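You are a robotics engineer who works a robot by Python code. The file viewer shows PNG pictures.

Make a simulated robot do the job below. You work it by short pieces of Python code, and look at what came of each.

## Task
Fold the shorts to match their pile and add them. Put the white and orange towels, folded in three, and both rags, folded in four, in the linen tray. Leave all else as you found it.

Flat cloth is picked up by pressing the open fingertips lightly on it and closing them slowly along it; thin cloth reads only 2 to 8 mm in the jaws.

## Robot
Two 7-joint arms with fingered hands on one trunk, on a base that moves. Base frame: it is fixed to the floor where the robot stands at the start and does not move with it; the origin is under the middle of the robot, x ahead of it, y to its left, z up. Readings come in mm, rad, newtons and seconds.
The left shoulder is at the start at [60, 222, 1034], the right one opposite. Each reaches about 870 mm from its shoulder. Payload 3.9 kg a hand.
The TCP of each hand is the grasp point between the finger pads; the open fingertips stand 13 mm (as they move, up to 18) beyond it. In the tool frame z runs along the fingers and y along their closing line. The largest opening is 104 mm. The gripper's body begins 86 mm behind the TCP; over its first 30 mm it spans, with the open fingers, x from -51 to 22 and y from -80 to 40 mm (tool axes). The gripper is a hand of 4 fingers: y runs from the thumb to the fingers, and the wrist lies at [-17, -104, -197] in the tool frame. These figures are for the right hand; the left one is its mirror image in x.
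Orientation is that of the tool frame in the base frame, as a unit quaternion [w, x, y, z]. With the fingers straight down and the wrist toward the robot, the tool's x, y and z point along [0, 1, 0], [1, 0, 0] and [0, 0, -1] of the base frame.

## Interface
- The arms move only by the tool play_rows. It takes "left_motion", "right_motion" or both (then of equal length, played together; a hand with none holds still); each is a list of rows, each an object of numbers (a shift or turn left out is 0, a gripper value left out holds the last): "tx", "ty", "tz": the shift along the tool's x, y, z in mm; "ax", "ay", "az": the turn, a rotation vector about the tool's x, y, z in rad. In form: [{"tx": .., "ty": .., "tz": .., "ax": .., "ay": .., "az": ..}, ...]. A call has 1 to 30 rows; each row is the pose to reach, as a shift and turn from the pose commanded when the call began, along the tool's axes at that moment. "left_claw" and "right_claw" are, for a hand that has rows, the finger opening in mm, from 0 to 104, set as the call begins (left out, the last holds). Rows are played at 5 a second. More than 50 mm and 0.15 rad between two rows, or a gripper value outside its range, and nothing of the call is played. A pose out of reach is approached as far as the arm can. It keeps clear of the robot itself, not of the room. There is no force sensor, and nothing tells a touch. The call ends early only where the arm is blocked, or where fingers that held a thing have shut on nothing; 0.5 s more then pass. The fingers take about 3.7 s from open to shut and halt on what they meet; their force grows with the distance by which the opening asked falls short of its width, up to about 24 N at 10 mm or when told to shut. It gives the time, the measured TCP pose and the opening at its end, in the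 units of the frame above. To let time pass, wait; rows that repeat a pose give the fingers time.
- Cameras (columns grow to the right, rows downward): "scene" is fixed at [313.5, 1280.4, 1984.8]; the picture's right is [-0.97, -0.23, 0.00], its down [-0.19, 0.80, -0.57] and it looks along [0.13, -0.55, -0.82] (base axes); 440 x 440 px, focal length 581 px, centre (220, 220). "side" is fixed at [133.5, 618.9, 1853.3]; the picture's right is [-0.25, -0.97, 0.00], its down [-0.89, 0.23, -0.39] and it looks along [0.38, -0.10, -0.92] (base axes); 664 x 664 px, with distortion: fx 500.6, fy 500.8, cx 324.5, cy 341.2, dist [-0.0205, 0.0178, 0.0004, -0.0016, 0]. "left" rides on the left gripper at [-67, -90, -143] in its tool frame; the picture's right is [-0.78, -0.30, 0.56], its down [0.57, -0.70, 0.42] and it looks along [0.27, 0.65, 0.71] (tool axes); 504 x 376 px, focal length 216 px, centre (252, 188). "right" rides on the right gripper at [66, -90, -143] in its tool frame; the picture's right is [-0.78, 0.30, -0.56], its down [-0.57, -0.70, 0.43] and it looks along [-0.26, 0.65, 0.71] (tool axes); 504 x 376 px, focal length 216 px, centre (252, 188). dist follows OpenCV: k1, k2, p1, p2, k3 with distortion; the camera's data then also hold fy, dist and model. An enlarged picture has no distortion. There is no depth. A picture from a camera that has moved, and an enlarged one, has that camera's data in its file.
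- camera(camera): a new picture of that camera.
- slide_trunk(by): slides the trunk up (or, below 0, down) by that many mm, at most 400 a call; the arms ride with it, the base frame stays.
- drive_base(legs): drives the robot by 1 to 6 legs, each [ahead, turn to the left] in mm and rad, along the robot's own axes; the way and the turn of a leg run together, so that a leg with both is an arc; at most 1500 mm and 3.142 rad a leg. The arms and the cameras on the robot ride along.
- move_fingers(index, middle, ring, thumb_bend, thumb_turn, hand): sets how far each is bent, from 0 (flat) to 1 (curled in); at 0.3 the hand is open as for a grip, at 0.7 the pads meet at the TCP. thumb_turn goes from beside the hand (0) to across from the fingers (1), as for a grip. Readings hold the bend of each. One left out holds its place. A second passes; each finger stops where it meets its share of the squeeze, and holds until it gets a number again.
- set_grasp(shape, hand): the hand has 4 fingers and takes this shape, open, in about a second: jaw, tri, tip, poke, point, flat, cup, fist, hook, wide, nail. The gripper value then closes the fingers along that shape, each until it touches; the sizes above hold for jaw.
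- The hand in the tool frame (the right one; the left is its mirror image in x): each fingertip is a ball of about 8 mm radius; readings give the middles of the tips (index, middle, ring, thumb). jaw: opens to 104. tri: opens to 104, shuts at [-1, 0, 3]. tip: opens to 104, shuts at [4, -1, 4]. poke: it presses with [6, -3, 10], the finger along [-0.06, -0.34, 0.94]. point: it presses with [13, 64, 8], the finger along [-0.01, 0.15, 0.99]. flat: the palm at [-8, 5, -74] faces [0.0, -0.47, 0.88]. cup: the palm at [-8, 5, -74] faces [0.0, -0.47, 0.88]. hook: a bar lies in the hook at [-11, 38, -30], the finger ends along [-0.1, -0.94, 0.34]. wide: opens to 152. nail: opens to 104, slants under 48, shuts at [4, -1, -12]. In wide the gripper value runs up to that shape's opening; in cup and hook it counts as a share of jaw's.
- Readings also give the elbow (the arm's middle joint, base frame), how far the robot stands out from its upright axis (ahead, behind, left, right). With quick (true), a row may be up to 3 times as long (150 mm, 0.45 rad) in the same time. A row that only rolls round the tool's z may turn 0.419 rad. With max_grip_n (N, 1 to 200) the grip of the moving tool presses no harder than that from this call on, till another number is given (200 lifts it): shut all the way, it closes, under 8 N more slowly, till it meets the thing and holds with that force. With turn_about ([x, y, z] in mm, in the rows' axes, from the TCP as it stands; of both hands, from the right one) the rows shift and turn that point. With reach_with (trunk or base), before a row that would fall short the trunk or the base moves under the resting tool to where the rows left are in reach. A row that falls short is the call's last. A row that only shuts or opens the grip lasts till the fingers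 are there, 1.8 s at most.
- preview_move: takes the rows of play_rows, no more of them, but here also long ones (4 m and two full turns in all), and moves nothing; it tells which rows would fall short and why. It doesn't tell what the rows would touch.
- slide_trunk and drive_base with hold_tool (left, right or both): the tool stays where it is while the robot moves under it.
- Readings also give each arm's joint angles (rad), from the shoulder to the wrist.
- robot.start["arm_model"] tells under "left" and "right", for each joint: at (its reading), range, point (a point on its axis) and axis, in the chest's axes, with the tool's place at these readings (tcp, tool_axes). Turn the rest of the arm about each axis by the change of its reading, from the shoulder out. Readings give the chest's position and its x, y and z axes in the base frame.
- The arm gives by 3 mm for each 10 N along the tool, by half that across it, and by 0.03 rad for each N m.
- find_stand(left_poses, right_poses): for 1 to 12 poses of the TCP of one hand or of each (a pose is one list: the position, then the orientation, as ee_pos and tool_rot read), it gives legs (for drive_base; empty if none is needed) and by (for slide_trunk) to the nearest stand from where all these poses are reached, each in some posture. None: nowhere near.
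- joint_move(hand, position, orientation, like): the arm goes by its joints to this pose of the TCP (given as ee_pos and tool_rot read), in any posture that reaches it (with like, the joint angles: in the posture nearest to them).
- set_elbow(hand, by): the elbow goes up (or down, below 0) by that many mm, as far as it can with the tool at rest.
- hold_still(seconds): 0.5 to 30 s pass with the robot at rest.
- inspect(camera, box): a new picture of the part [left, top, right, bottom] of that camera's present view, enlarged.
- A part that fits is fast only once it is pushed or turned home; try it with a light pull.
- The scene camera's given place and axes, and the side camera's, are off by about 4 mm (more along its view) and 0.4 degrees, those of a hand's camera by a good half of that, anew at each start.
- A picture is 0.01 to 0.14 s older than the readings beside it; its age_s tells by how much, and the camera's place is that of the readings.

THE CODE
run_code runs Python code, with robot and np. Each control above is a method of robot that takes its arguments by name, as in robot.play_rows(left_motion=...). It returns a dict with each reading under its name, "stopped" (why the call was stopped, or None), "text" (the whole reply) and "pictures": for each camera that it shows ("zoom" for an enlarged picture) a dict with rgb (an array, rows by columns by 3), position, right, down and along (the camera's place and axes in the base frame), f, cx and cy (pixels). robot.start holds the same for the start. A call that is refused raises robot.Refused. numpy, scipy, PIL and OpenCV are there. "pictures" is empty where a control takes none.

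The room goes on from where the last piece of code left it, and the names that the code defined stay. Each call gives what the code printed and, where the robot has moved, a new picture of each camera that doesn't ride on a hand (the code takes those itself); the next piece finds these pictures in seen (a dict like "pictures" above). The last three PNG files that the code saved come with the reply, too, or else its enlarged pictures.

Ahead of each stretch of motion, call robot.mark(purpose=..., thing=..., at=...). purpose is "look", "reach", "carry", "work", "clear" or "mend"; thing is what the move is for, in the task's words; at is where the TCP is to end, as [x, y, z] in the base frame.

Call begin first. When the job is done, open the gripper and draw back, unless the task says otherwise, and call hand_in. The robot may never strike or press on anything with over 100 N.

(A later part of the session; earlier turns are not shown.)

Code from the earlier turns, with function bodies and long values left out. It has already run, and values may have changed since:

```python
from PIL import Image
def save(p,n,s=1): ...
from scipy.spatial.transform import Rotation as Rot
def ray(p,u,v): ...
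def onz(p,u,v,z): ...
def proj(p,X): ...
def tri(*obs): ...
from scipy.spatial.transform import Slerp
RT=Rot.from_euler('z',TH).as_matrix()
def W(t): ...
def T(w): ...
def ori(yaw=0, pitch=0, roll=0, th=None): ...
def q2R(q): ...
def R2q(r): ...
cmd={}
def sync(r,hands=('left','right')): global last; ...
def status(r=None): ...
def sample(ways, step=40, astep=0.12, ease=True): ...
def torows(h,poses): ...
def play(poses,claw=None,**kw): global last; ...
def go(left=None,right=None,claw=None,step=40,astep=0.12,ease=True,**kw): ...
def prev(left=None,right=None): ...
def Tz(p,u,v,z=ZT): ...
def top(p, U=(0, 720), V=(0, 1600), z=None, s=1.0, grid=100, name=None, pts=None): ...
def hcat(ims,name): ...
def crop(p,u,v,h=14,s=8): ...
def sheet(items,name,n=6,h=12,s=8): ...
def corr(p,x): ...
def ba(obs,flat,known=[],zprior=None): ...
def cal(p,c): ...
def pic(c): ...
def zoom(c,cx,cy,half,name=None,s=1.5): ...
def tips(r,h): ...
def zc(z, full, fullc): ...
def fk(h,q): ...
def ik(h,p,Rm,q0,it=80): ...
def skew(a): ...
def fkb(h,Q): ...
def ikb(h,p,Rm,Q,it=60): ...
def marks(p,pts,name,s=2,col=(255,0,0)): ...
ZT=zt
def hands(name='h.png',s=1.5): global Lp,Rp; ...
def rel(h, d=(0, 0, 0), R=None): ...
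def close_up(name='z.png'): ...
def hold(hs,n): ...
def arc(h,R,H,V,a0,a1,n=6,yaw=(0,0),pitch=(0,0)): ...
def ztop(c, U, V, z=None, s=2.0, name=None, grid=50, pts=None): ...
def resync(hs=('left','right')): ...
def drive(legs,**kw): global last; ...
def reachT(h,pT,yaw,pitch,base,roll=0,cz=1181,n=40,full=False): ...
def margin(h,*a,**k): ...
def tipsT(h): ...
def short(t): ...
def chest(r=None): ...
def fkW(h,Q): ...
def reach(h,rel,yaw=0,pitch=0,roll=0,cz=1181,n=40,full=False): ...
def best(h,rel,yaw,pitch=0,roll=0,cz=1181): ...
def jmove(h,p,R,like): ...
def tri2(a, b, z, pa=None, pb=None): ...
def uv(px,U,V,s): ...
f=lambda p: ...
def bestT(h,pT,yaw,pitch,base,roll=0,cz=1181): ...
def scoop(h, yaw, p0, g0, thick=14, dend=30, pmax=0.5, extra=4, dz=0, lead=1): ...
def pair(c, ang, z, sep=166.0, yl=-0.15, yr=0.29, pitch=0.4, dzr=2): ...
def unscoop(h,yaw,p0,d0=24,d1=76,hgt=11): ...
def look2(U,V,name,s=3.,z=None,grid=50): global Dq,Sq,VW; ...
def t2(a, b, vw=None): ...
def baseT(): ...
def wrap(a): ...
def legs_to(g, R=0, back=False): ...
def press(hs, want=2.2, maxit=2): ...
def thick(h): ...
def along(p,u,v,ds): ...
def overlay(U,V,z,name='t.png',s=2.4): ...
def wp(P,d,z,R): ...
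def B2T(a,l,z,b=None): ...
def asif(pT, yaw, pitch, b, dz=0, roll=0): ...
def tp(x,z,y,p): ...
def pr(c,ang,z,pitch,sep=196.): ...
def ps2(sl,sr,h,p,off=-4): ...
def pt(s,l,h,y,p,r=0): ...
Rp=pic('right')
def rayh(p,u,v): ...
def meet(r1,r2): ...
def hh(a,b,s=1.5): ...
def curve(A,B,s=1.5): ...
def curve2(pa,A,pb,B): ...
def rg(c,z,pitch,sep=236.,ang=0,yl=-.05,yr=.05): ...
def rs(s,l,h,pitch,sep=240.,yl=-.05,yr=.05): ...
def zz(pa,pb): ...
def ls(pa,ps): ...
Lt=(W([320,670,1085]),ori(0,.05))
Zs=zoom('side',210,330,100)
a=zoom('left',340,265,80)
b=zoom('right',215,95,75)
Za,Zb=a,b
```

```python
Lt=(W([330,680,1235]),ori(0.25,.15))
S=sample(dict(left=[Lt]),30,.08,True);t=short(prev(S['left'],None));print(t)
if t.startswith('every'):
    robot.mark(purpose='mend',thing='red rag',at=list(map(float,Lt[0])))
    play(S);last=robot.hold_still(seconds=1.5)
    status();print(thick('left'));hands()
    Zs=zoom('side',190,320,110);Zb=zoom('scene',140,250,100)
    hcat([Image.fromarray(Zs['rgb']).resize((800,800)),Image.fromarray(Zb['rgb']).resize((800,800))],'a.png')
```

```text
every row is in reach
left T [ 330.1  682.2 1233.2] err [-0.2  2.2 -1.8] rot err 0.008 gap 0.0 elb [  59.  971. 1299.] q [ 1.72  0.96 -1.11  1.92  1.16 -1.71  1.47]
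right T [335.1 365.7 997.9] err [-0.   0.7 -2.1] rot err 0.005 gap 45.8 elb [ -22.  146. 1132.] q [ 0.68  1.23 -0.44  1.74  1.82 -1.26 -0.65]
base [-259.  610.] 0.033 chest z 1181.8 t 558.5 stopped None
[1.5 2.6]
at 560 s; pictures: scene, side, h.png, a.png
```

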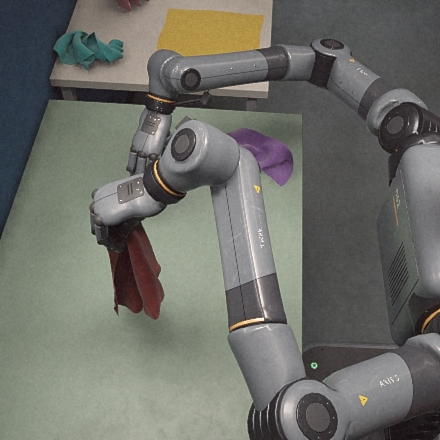

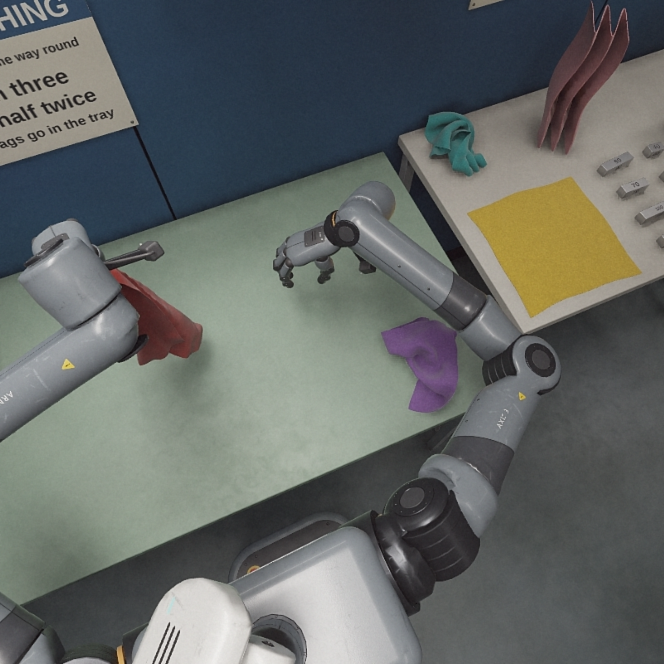

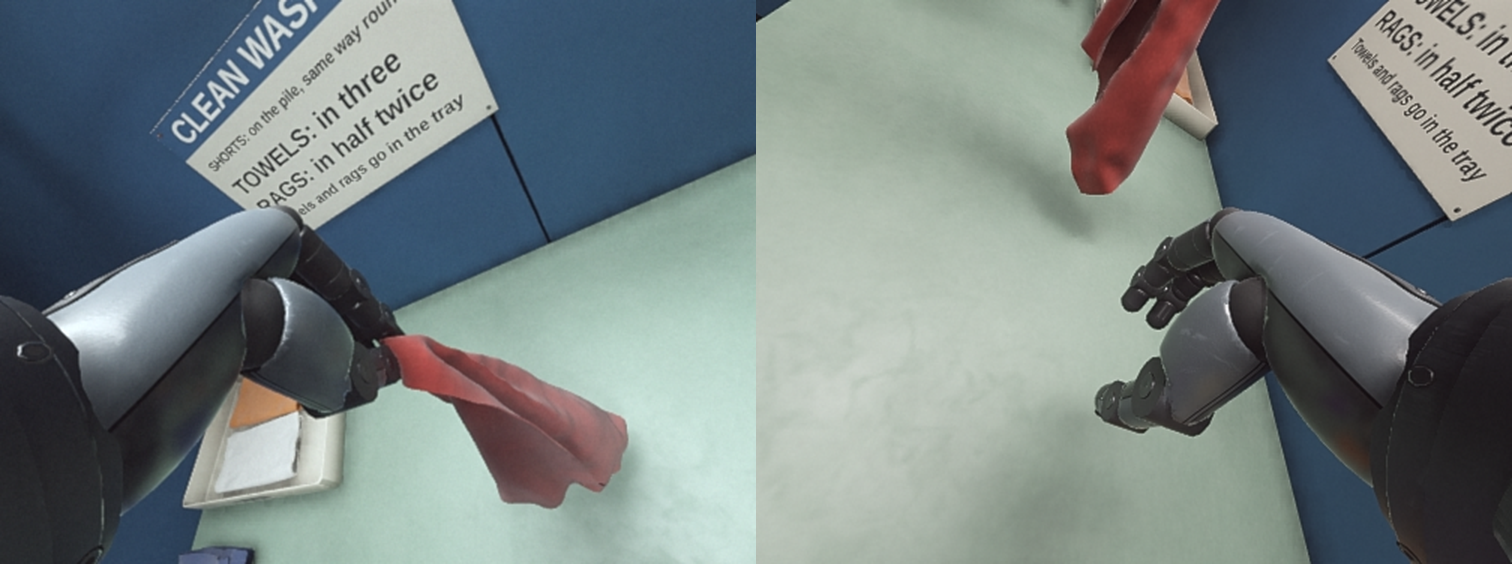

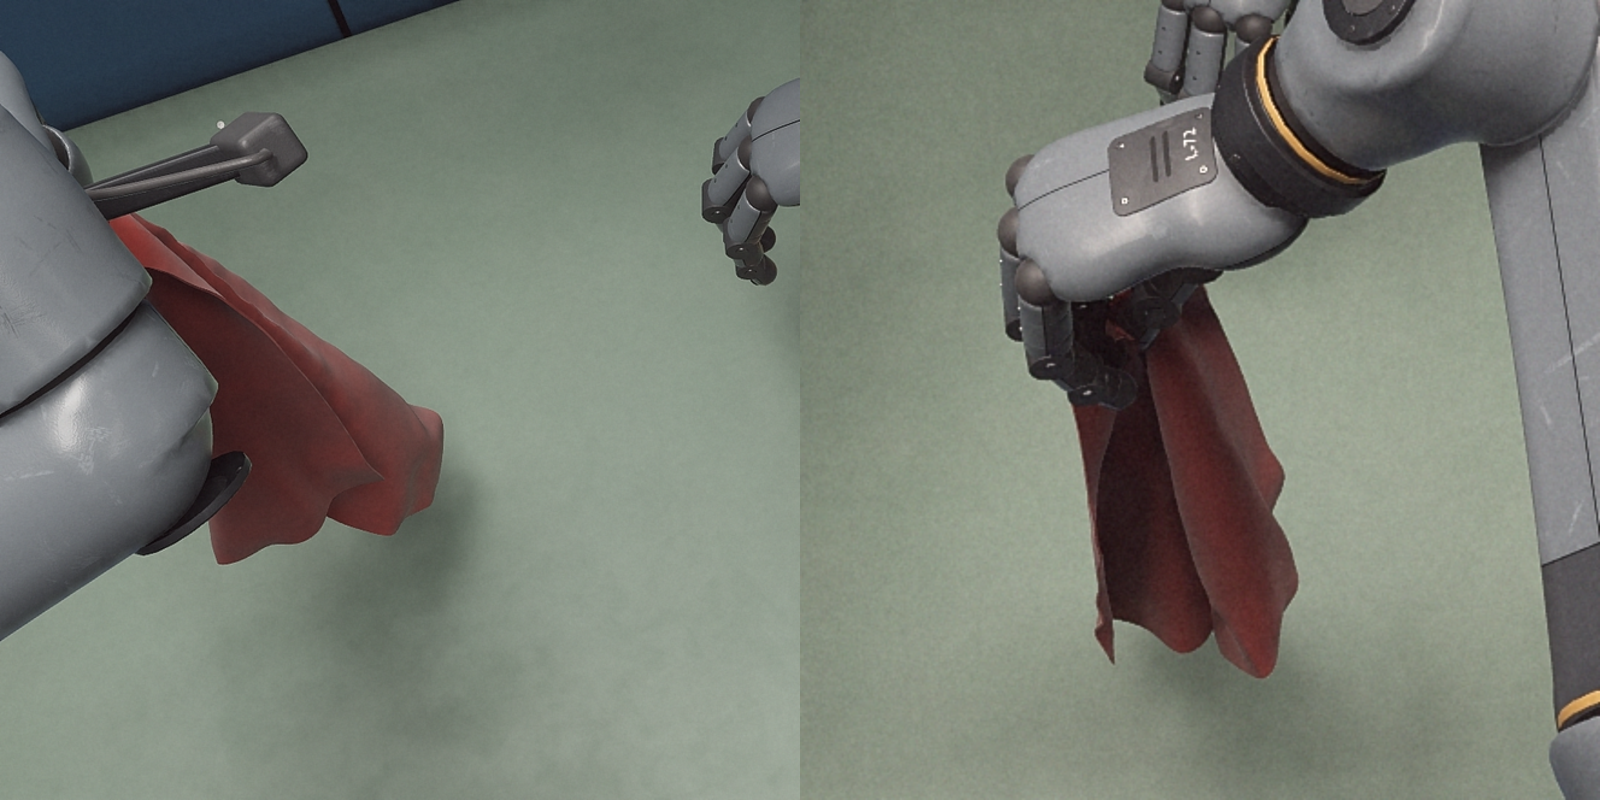

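```python
Zs=zoom('side',165,340,45);Zb=zoom('scene',150,275,45);Zr=zoom('right',235,50,50);Zl=zoom('left',370,295,60)
hcat([Image.fromarray(Zs['rgb']).resize((996,996),Image.LANCZOS),Image.fromarray(Zb['rgb']).resize((996,996),Image.LANCZOS)],'a.png')
hcat([Image.fromarray(p['rgb']).resize((1008,752),Image.LANCZOS) for p in(Zl,Zr)],'z.png')
Zsc=cal(Zs,'side');Zbc=cal(Zb,'scene')
def ss(a,b):
    p,e=meet(rayh(Zsc,a[0]/1.5,a[1]/1.5),rayh(Zbc,(b[0]-996)*440/996,b[1]*440/996));return T(p).round(0),round(e,1)
```

```text
at 560 s; pictures: a.png
```

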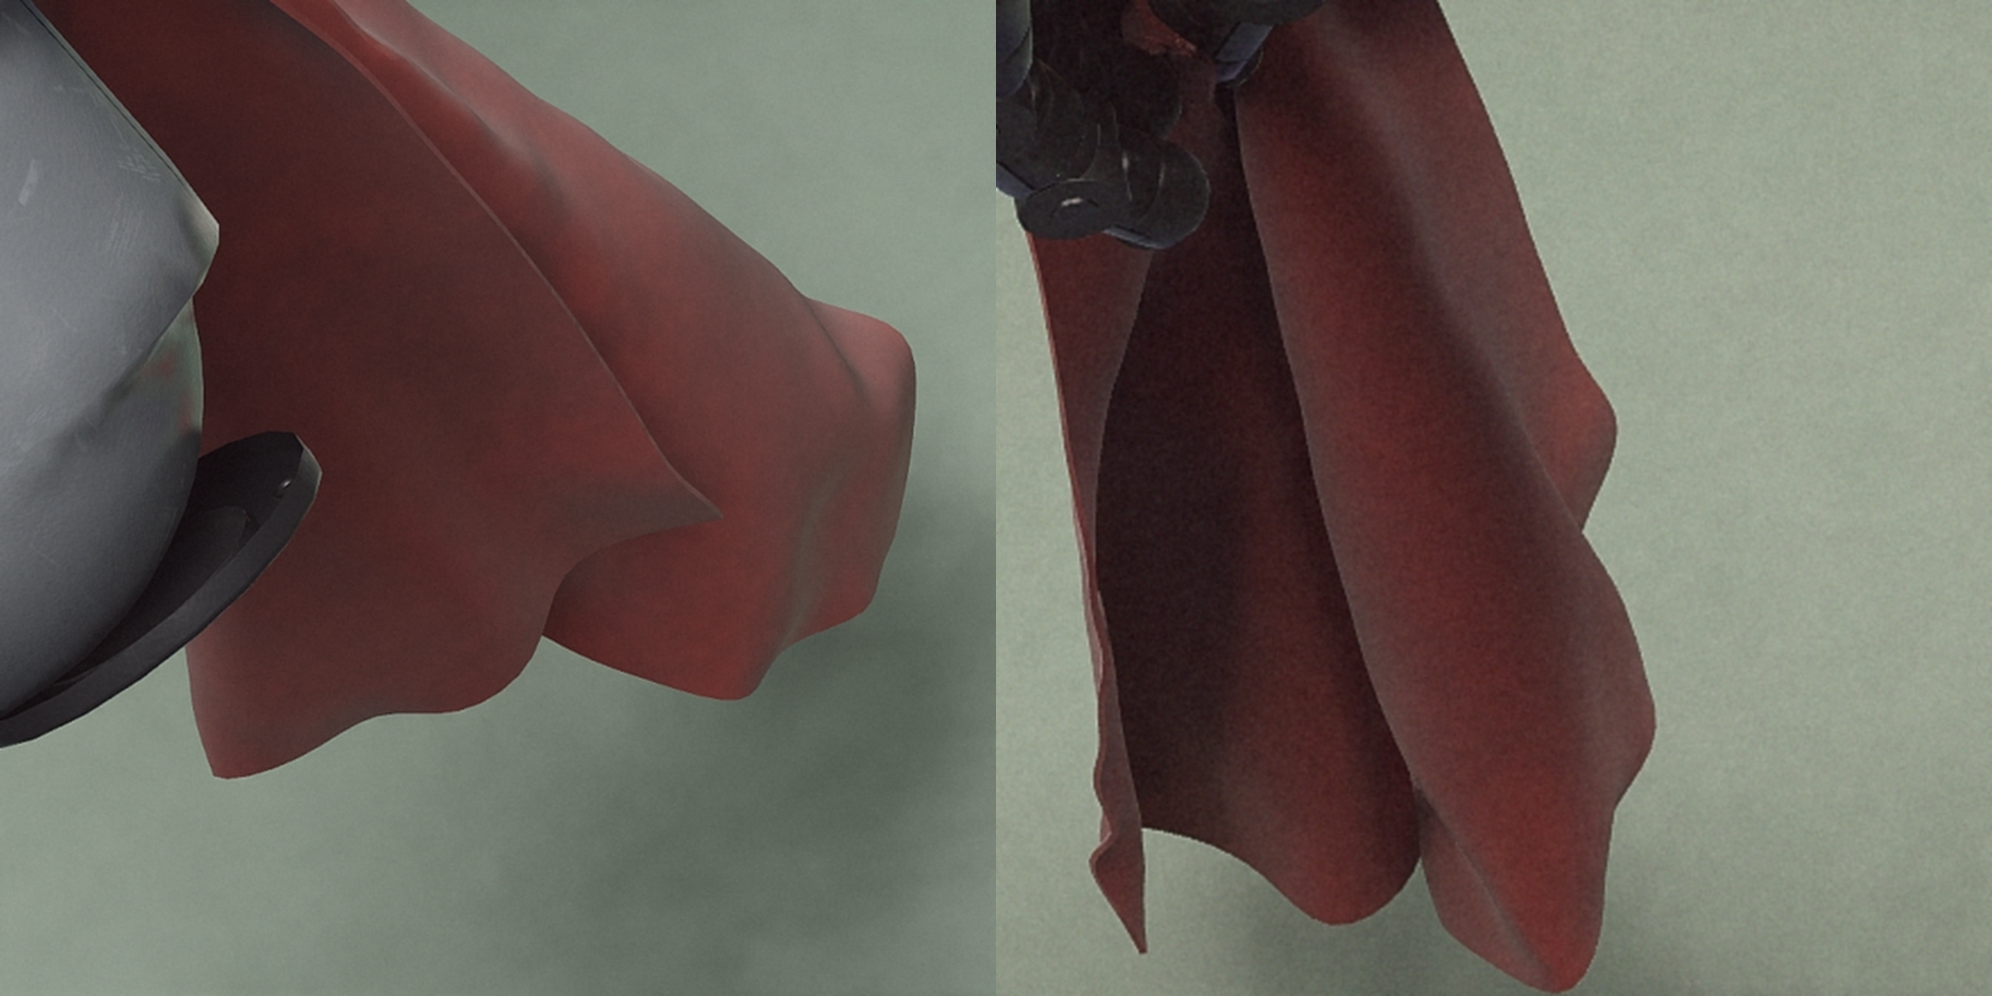

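View /workdir/runs/start0/z.png

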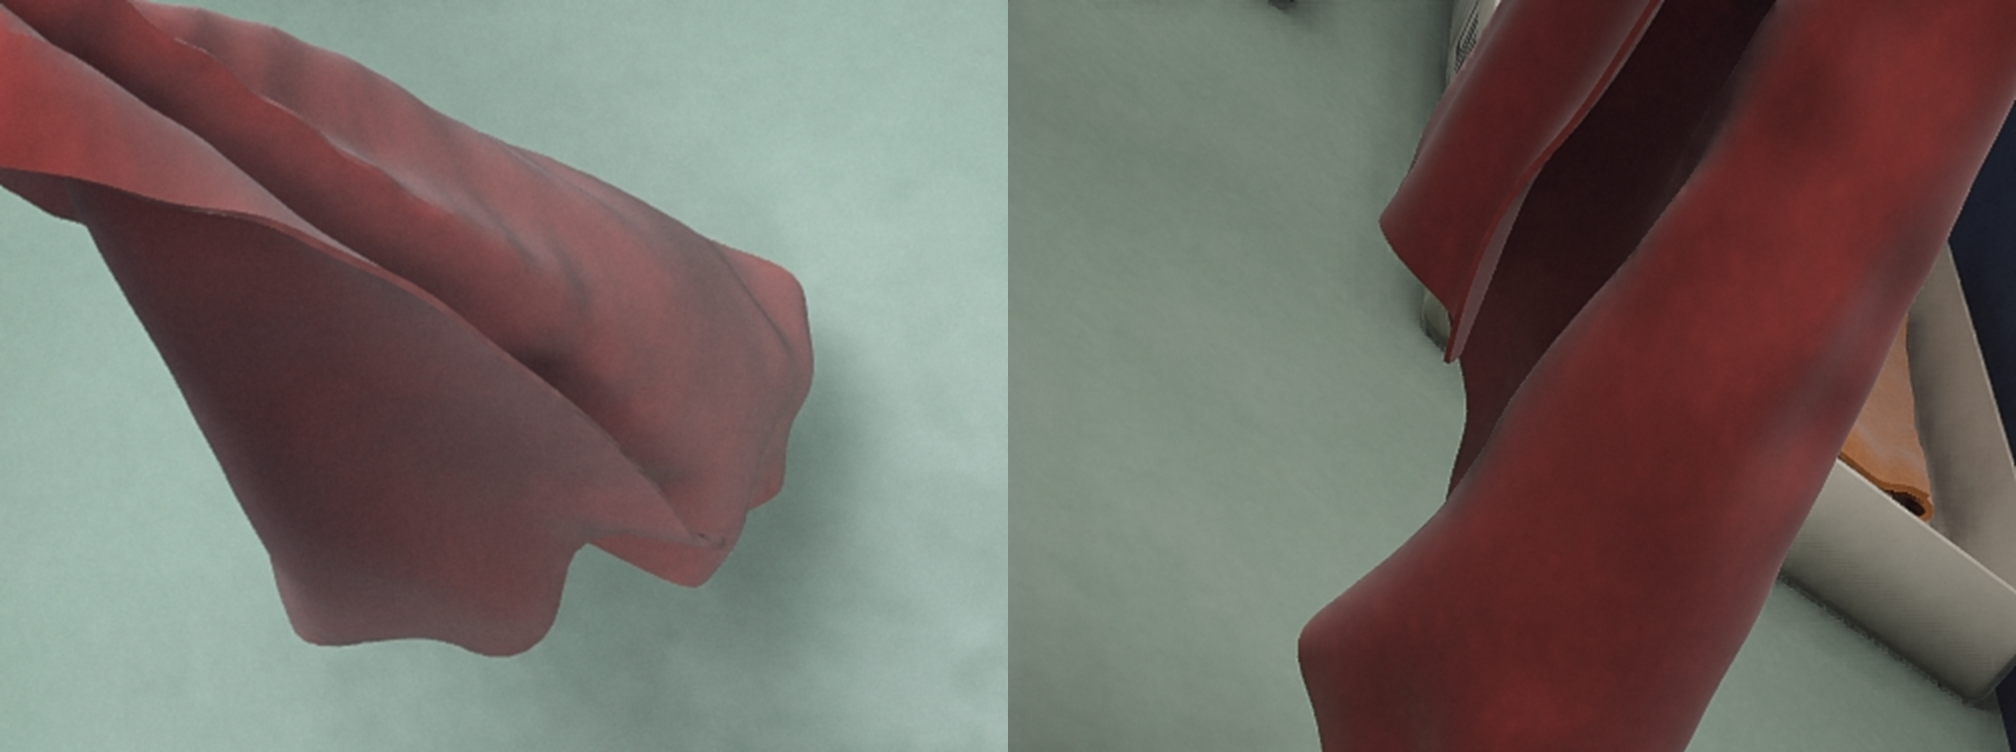

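```python
def sr(a,b):
    p,e=meet(rayh(Zsc,a[0]/1.5,a[1]/1.5),rayh(Zr,(b[0]-1008)/2,b[1]/2));return T(p).round(0),round(e,1)
def lr(a,b):
    p,e=meet(rayh(Zl,a[0]/2,a[1]/2),rayh(Zr,(b[0]-1008)/2,b[1]/2));return T(p).round(0),round(e,1)
print('R0',ss((722,517),(1616,430)),sr((722,517),(1450,362)),lr((722,545),(1450,362)))
print('edge (side vs scene)')
B_=np.array([(1616,430),(1610,405),(1575,350),(1520,200),(1480,100),(1438,0)],float);B_[:,0]-=996;B_*=440/996
curve2(Zsc,np.array([(722,517),(670,465),(575,315),(490,205),(390,95)])/1.5,Zbc,B_)
print('edge (side vs right)')
B_=np.array([(1450,362),(1480,260),(1510,195),(1560,135),(1620,55),(1655,0)],float);B_[:,0]-=1008;B_/=2
curve2(Zsc,np.array([(722,517),(670,465),(575,315),(490,205),(390,95)])/1.5,Zr,B_)
print('lower edge',ss((570,570),(1583,525)),ss((500,690),(1655,730)),ss((222,778),(1565,992)),sr((500,690),(1380,220)))
print('big fold',sr((740,698),(1300,640)))
```

```text
R0 (array([ 288.,  619., 1015.]), np.float64(2.9)) (array([ 296.,  621., 1003.]), np.float64(7.1)) (array([ 294.,  623., 1004.]), np.float64(10.3))
edge (side vs scene)
[481. 345.] [274. 190.] [ 288.  619. 1015.] 2.9
[447. 310.] [269. 175.] [ 289.  622. 1034.] 0.1
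[383. 210.] [241. 116.] [ 295.  623. 1079.] 0.2
[327. 137.] [224.  69.] [ 298.  625. 1115.] 0.0
[260.  63.] [206.  26.] [ 300.  629. 1149.] 0.1
edge (side vs right)
[481. 345.] [221. 181.] [ 296.  621. 1003.] 7.1
[447. 310.] [234. 138.] [ 297.  624. 1019.] 0.0
[383. 210.] [324.   0.] [ 301.  625. 1068.] 0.5
[327. 137.] [324.   0.] [ 311.  631. 1072.] 20.7
[260.  63.] [324.   0.] [ 322.  639. 1075.] 41.5
lower edge (array([ 288.,  643., 1021.]), np.float64(7.8)) (array([278., 665., 997.]), np.float64(2.6)) (array([286., 712., 990.]), np.float64(0.9)) (array([ 281.,  664., 1001.]), np.float64(5.9))
big fold (array([299., 637., 929.]), np.float64(7.7))
at 560 s; pictures: none, as the robot has not moved
```

```python
def seq(h,ws,step=40,astep=.12):
    S=sample({h:ws},step,astep,True);return S
for yw,pi,ro in [(0,0,1.3),(0.15,0,1.3),(0.15,0,1.15),(0,.2,1.3)]:
    ws=[(W([290,565,1048]),ori(yw,pi,ro)),(W([290,637,1030]),ori(yw,pi,ro)),(W([290,540,1070]),ori(yw,pi,.7)),(W([270,470,1120]),ori(.05,.1,0))]
    print(yw,pi,ro,short(prev(None,ws)))
print(RT.T@ori(0,0,1.3).as_matrix())
```

```text
0 0 1.3 every row is in reach
0.15 0 1.3 every row is in reach
0.15 0 1.15 every row is in reach
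0 0.2 1.3 every row is in reach
[[ 7.62897444e-18  1.00000000e+00 -8.34970531e-17]
 [ 2.67498829e-01  1.43611465e-17  9.63558185e-01]
 [ 9.63558185e-01 -5.55111512e-17 -2.67498829e-01]]
at 560 s; pictures: scene, side
```

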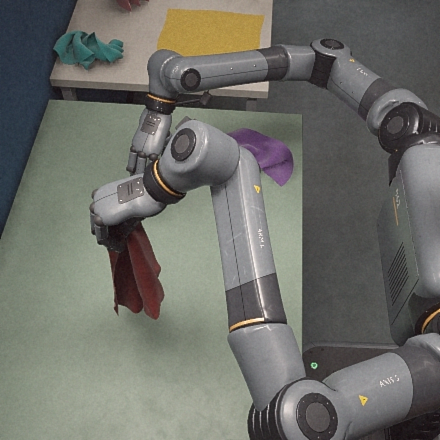

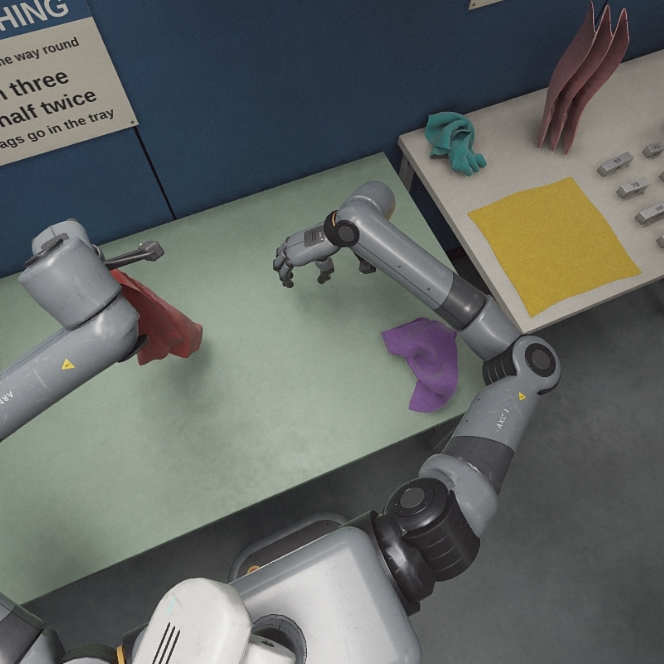

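```python
Ra=ori(0.05,0,1.3)
robot.mark(purpose='reach',thing='red rag',at=list(map(float,W([290,637,1030]))))
go(right=[(W([288,580,1046]),Ra)],claw=dict(right=34),step=35,astep=.13)
status();print(tipsT('right'));hands()
Zs=zoom('side',195,340,60);Zb=zoom('scene',150,265,50);Zr=zoom('right',222,235,75)
hcat([Image.fromarray(Zs['rgb']).resize((996,996),Image.LANCZOS),Image.fromarray(Zb['rgb']).resize((996,996),Image.LANCZOS)],'a.png')
Zsc=cal(Zs,'side');Zbc=cal(Zb,'scene')
```

```text
left T [ 330.   682.1 1233.3] err [-0.3  2.1 -1.7] rot err 0.008 gap 0.0 elb [  59.  971. 1299.] q [ 1.73  0.96 -1.11  1.92  1.16 -1.71  1.47]
right T [ 287.7  580.2 1044.6] err [-0.3  0.2 -1.4] rot err 0.005 gap 32.9 elb [ -70.  149. 1058.] q [ 0.34  1.1  -0.58  2.23  1.06 -0.31  1.46]
base [-259.  610.] 0.033 chest z 1181.3 t 563.9 stopped None
[[ 312.  587. 1052.]
 [ 312.  582. 1033.]
 [ 314.  575. 1013.]
 [ 261.  582. 1043.]]
at 566 s; pictures: scene, side, h.png, a.png
```

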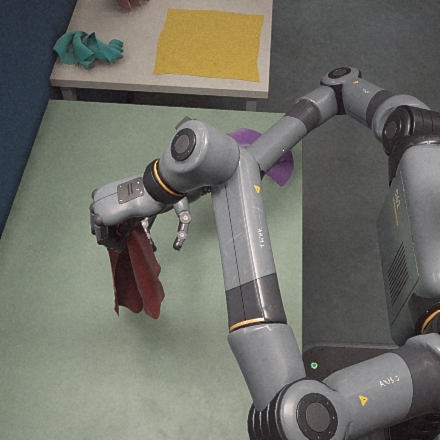

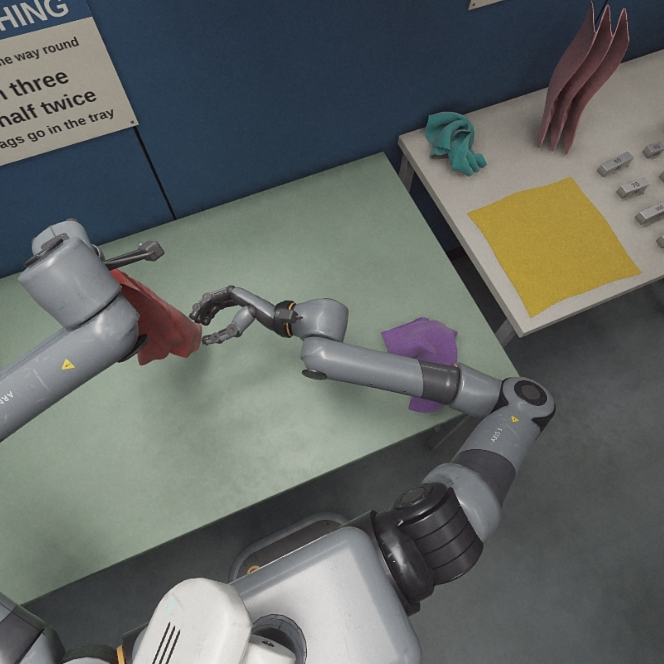

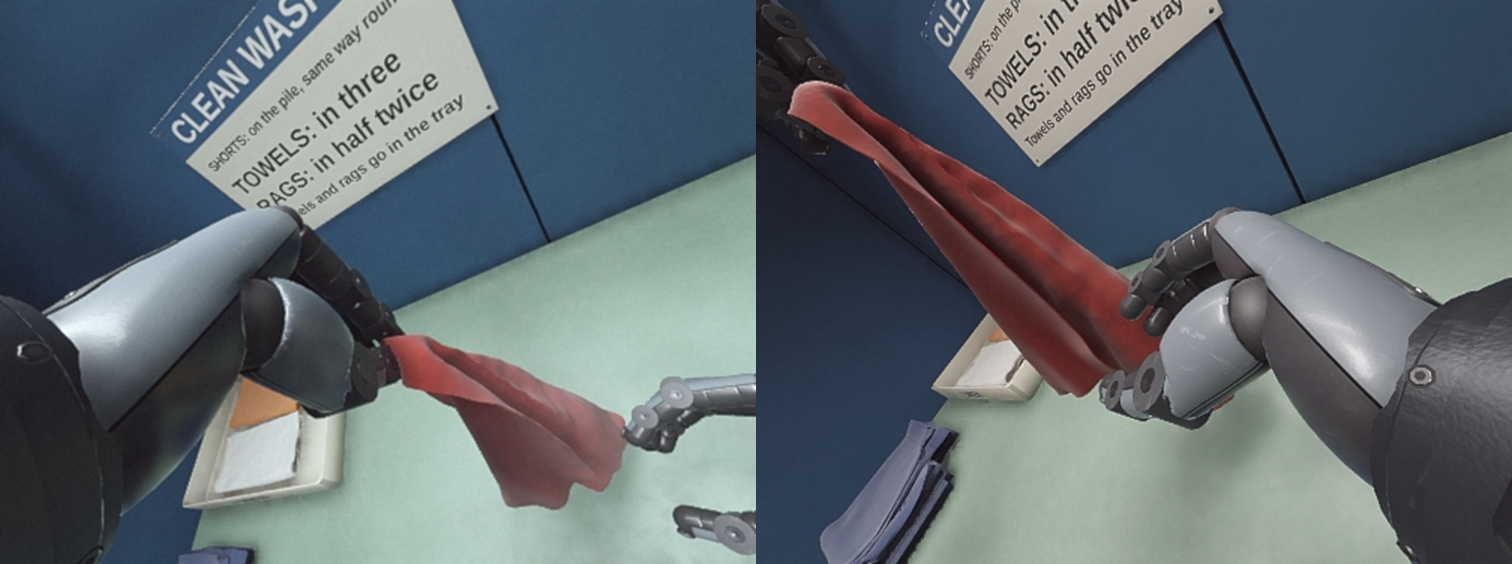

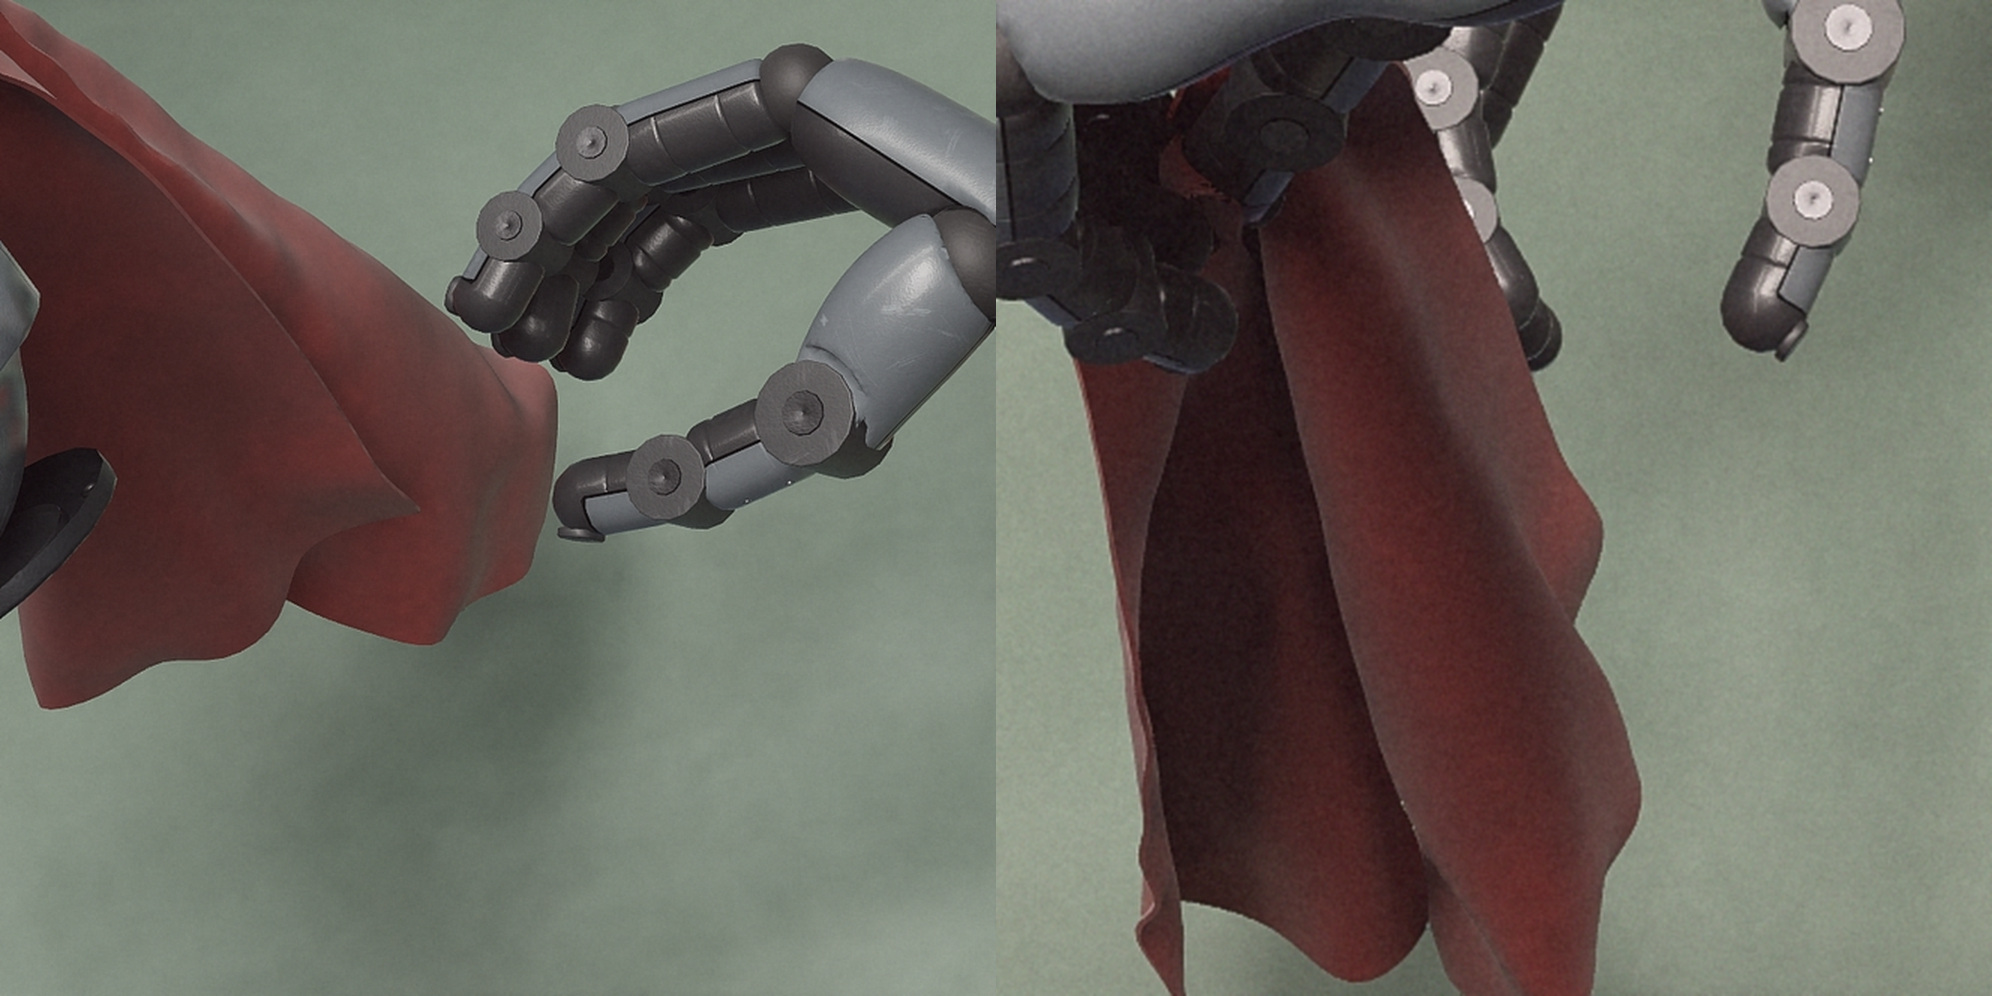

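```python
print('thumb',ss((582,488),(1753,318)),'told',tipsT('right')[3])
print('R0',ss((420,511),(1603,535)))
save(Zr,'z.png',2)
print('R0 side/right',[np.round(x,1) for x in (lambda m:(T(m[0]),m[1]))(meet(rayh(Zsc,420/1.5,511/1.5),rayh(Rp,(1113-756)/1.5,372/1.5)))])
```

```text
thumb (array([ 263.,  582., 1042.]), np.float64(1.6)) told [ 261.  582. 1043.]
R0 (array([ 288.,  618., 1014.]), np.float64(2.8))
R0 side/right [array([ 284. ,  617.4, 1023.7]), np.float64(4.0)]
at 566 s; pictures: z.png
```

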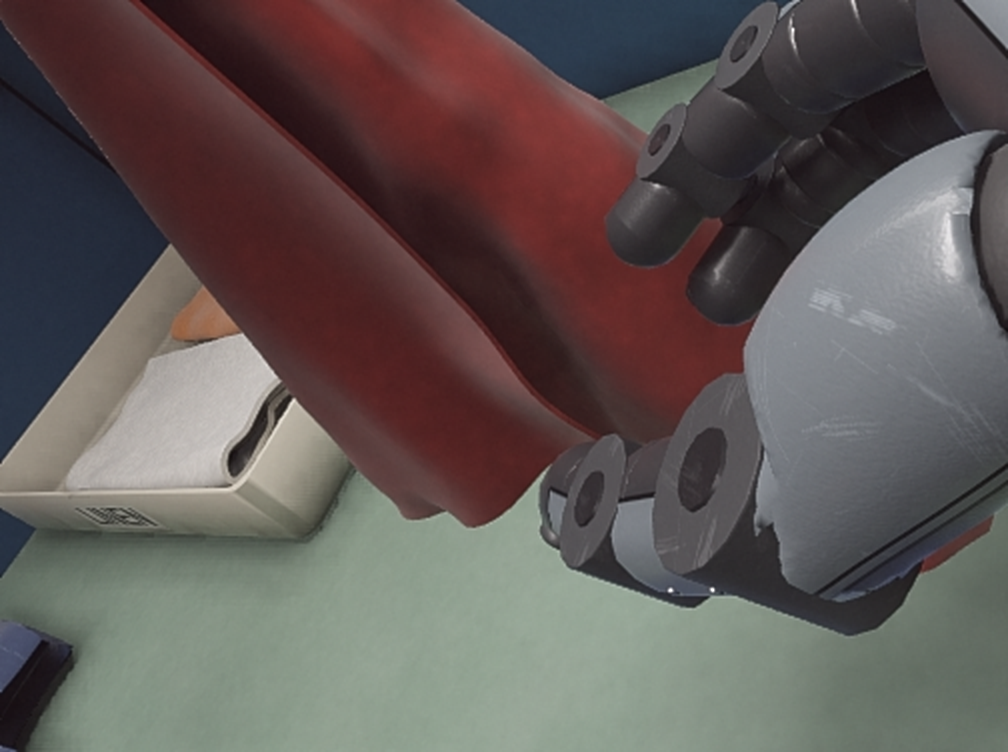

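```python
go(right=[(W([283,636,1037]),Ra)],step=16)
Zs=zoom('side',185,340,50);Zr=zoom('right',232,240,70)
hcat([Image.fromarray(Zs['rgb']).resize((752,752),Image.LANCZOS),Image.fromarray(Zr['rgb']).resize((1008,752),Image.LANCZOS)],'a.png')
status();print(tipsT('right'))
```

```text
left T [ 330.   682.2 1233.3] err [-0.3  2.2 -1.7] rot err 0.008 gap 0.0 elb [  59.  971. 1299.] q [ 1.73  0.96 -1.11  1.92  1.16 -1.71  1.47]
right T [ 282.1  636.5 1035.9] err [-1.   0.4 -1.1] rot err 0.006 gap 32.9 elb [ -57.  195. 1001.] q [ 0.35  0.85 -0.62  2.2   0.78 -0.46  1.55]
base [-259.  610.] 0.033 chest z 1181.3 t 568.5 stopped None
[[ 307.  644. 1043.]
 [ 307.  639. 1025.]
 [ 308.  631. 1005.]
 [ 255.  638. 1034.]]
at 569 s; pictures: scene, side, a.png
```

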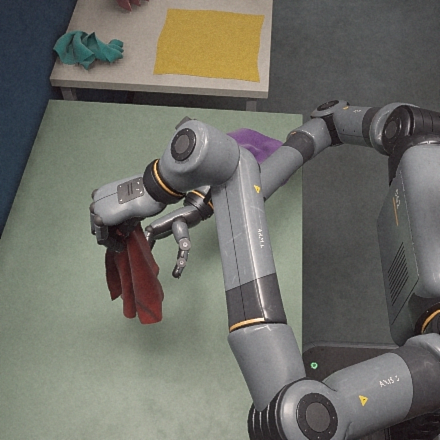

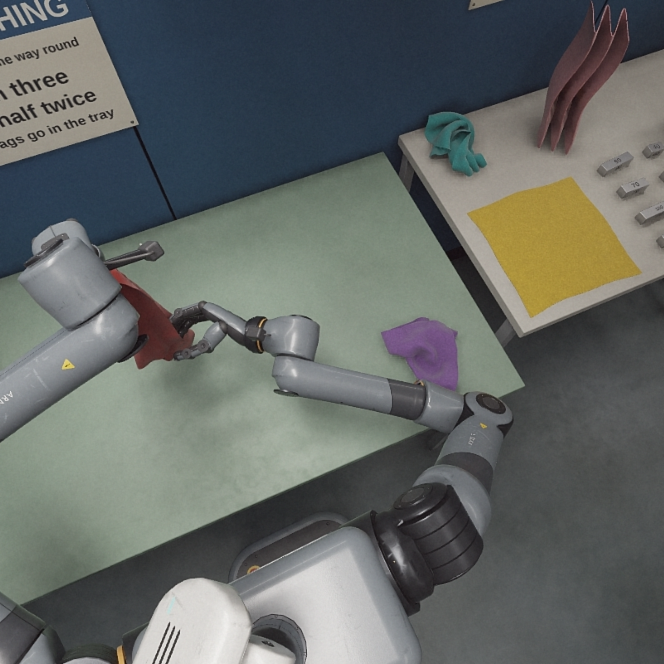

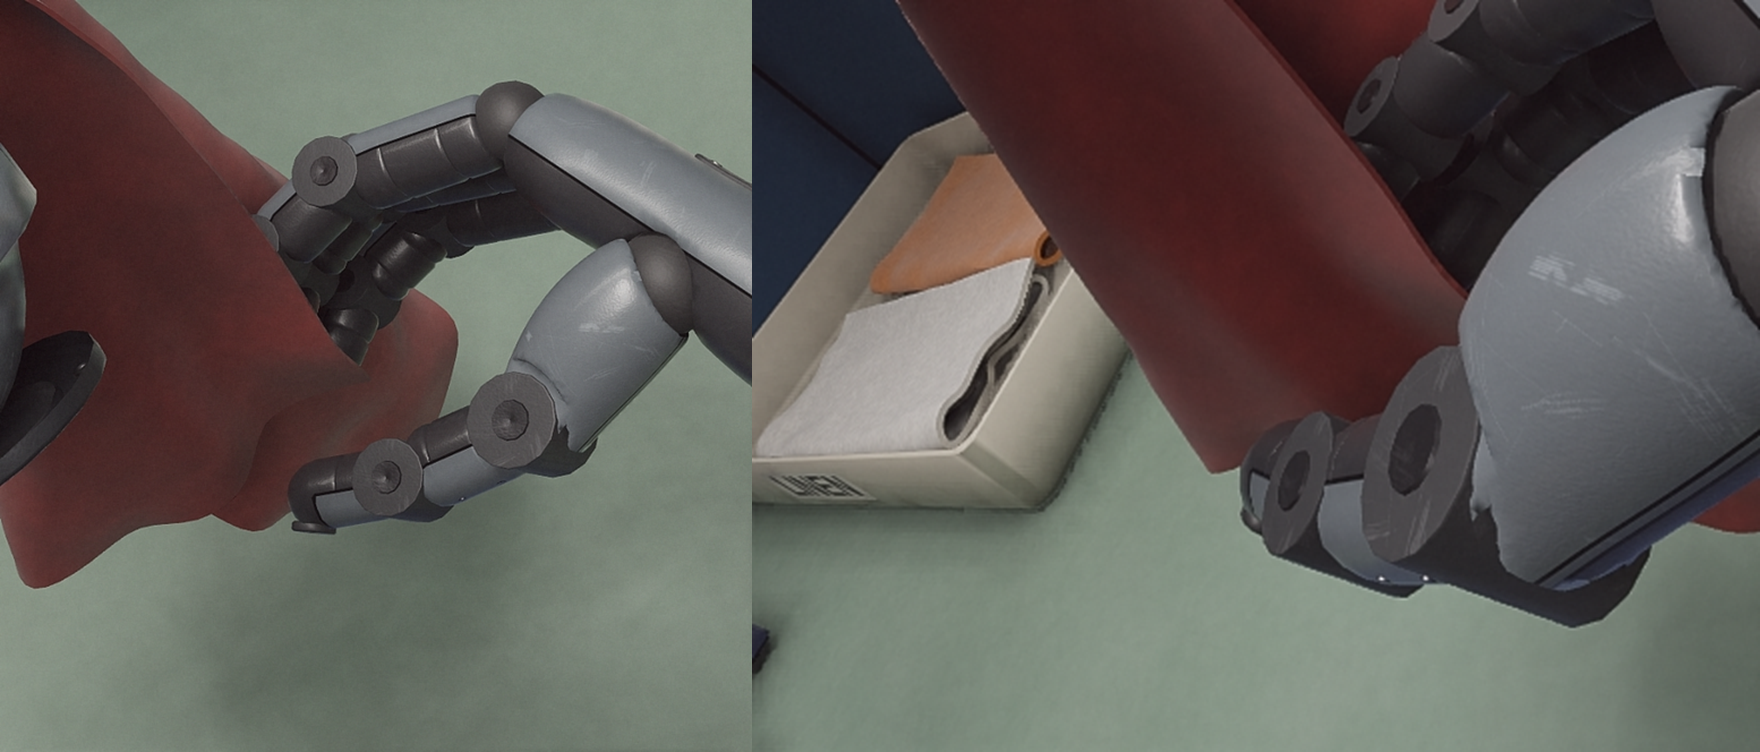

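```python
play(dict(right=[(W([283+min(i,5)*1.8,636,1037+min(i,5)*.6]),Ra) for i in range(1,9)]),claw=dict(right=0))
print(thick('right'),tipsT('right'))
Zs=zoom('side',185,340,50);Zr=zoom('right',232,240,70)
hcat([Image.fromarray(Zs['rgb']).resize((752,752),Image.LANCZOS),Image.fromarray(Zr['rgb']).resize((1008,752),Image.LANCZOS)],'a.png')
print(np.linalg.norm(cmd['left'][0]-cmd['right'][0]))
```

```text
[0.7 1.5] [[ 297.  643. 1044.]
 [ 295.  640. 1027.]
 [ 292.  629. 1011.]
 [ 284.  640. 1037.]]
203.48218595248085
at 574 s; pictures: scene, side, a.png
```

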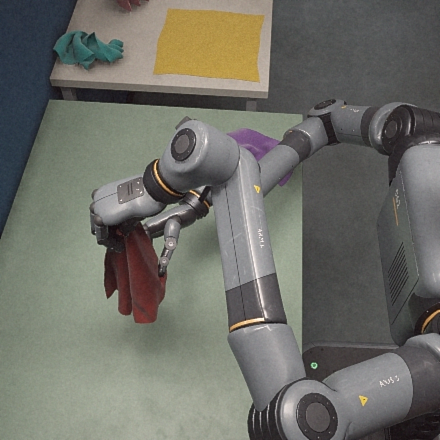

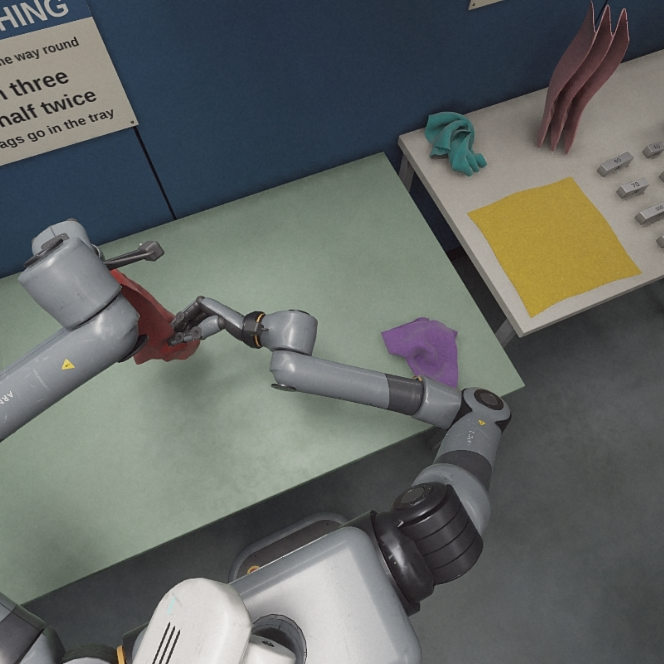

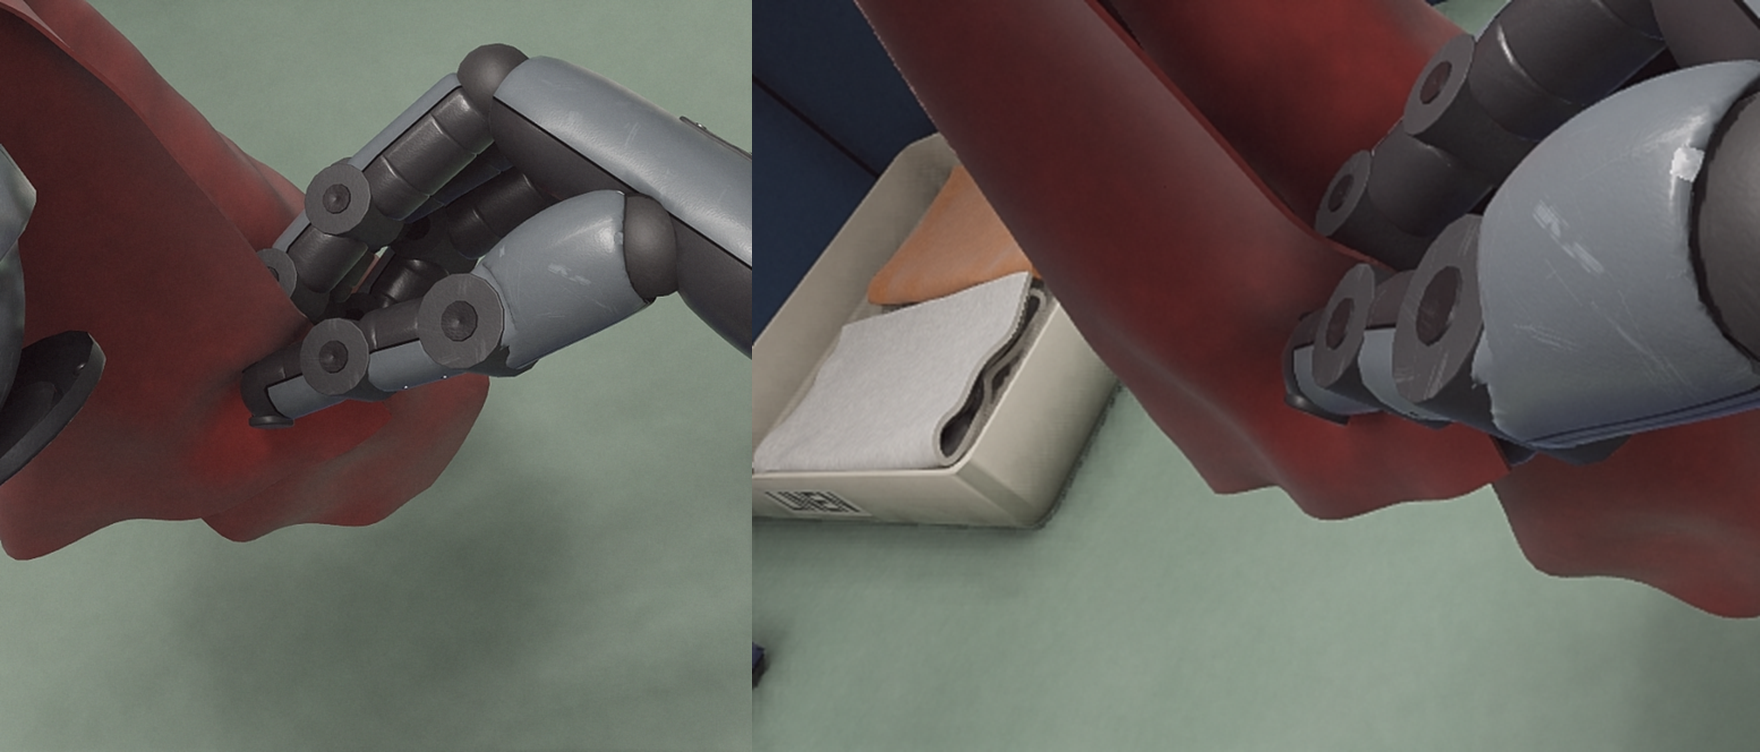

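```python
pl,pr_=T(cmd['left'][0]),T(cmd['right'][0]);c0=(pl+pr_)/2;d0=(pl-pr_);n0=np.linalg.norm(d0);d0/=n0
c1=np.array([440,600,1135.]);d1=np.array([0,1.,0]);n1=228
om=np.arccos(d0@d1);wl=[];wr=[]
sL=Slerp([0,1],Rot.concatenate([cmd['left'][1],ori(-.08,.12)]));sR=Slerp([0,1],Rot.concatenate([cmd['right'][1],ori(.05,.12,.05)]))
for f in np.linspace(0,1,7)[1:]:
    d=(np.sin((1-f)*om)*d0+np.sin(f*om)*d1)/np.sin(om);n=n0+(n1-n0)*f;c=c0+(c1-c0)*f+[0,0,18*np.sin(np.pi*f)]
    wl.append((W(c+d*n/2),sL(f)));wr.append((W(c-d*n/2),sR(f)))
S=sample(dict(left=wl,right=wr),30,.1,True)
t=short(prev(S['left'],S['right']));print(len(S['left']),t)
camL=lambda p,R:p+R.apply([-67,-90,-143]);camR=lambda p,R:p+R.apply([66,-90,-143])
print([round(np.linalg.norm(camL(*a)-camR(*b))) for a,b in zip(S['left'],S['right'])])
if t.startswith('every'):
    robot.mark(purpose='work',thing='red rag',at=list(map(float,wl[-1][0])))
    play(S);status();print(thick('left'),thick('right'));hands()
    Zs=zoom('side',200,270,100);Zb=zoom('scene',100,240,100)
    hcat([Image.fromarray(Zs['rgb']).resize((800,800)),Image.fromarray(Zb['rgb']).resize((800,800))],'a.png')
```

```text
14 every row is in reach
[230, 221, 213, 203, 194, 184, 174, 164, 155, 144, 135, 125, 119, 116]
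left T [ 440.5  714.9 1132.9] err [ 0.3  1.  -2.1] rot err 0.005 gap 0.0 elb [  67.  983. 1242.] q [ 1.52  0.94 -1.19  1.65  1.09 -1.21  1.01]
right T [ 440.3  486.  1132.7] err [ 0.3  0.1 -2.3] rot err 0.008 gap 0.0 elb [  75.  225. 1197.] q [ 1.28  1.01 -0.9   1.73  1.01 -1.32  0.96]
base [-259.  610.] 0.033 chest z 1180.6 t 576.9 stopped None
[1.9 2.6] [-1.8  1. ]
at 579 s; pictures: scene, side, h.png, a.png
```

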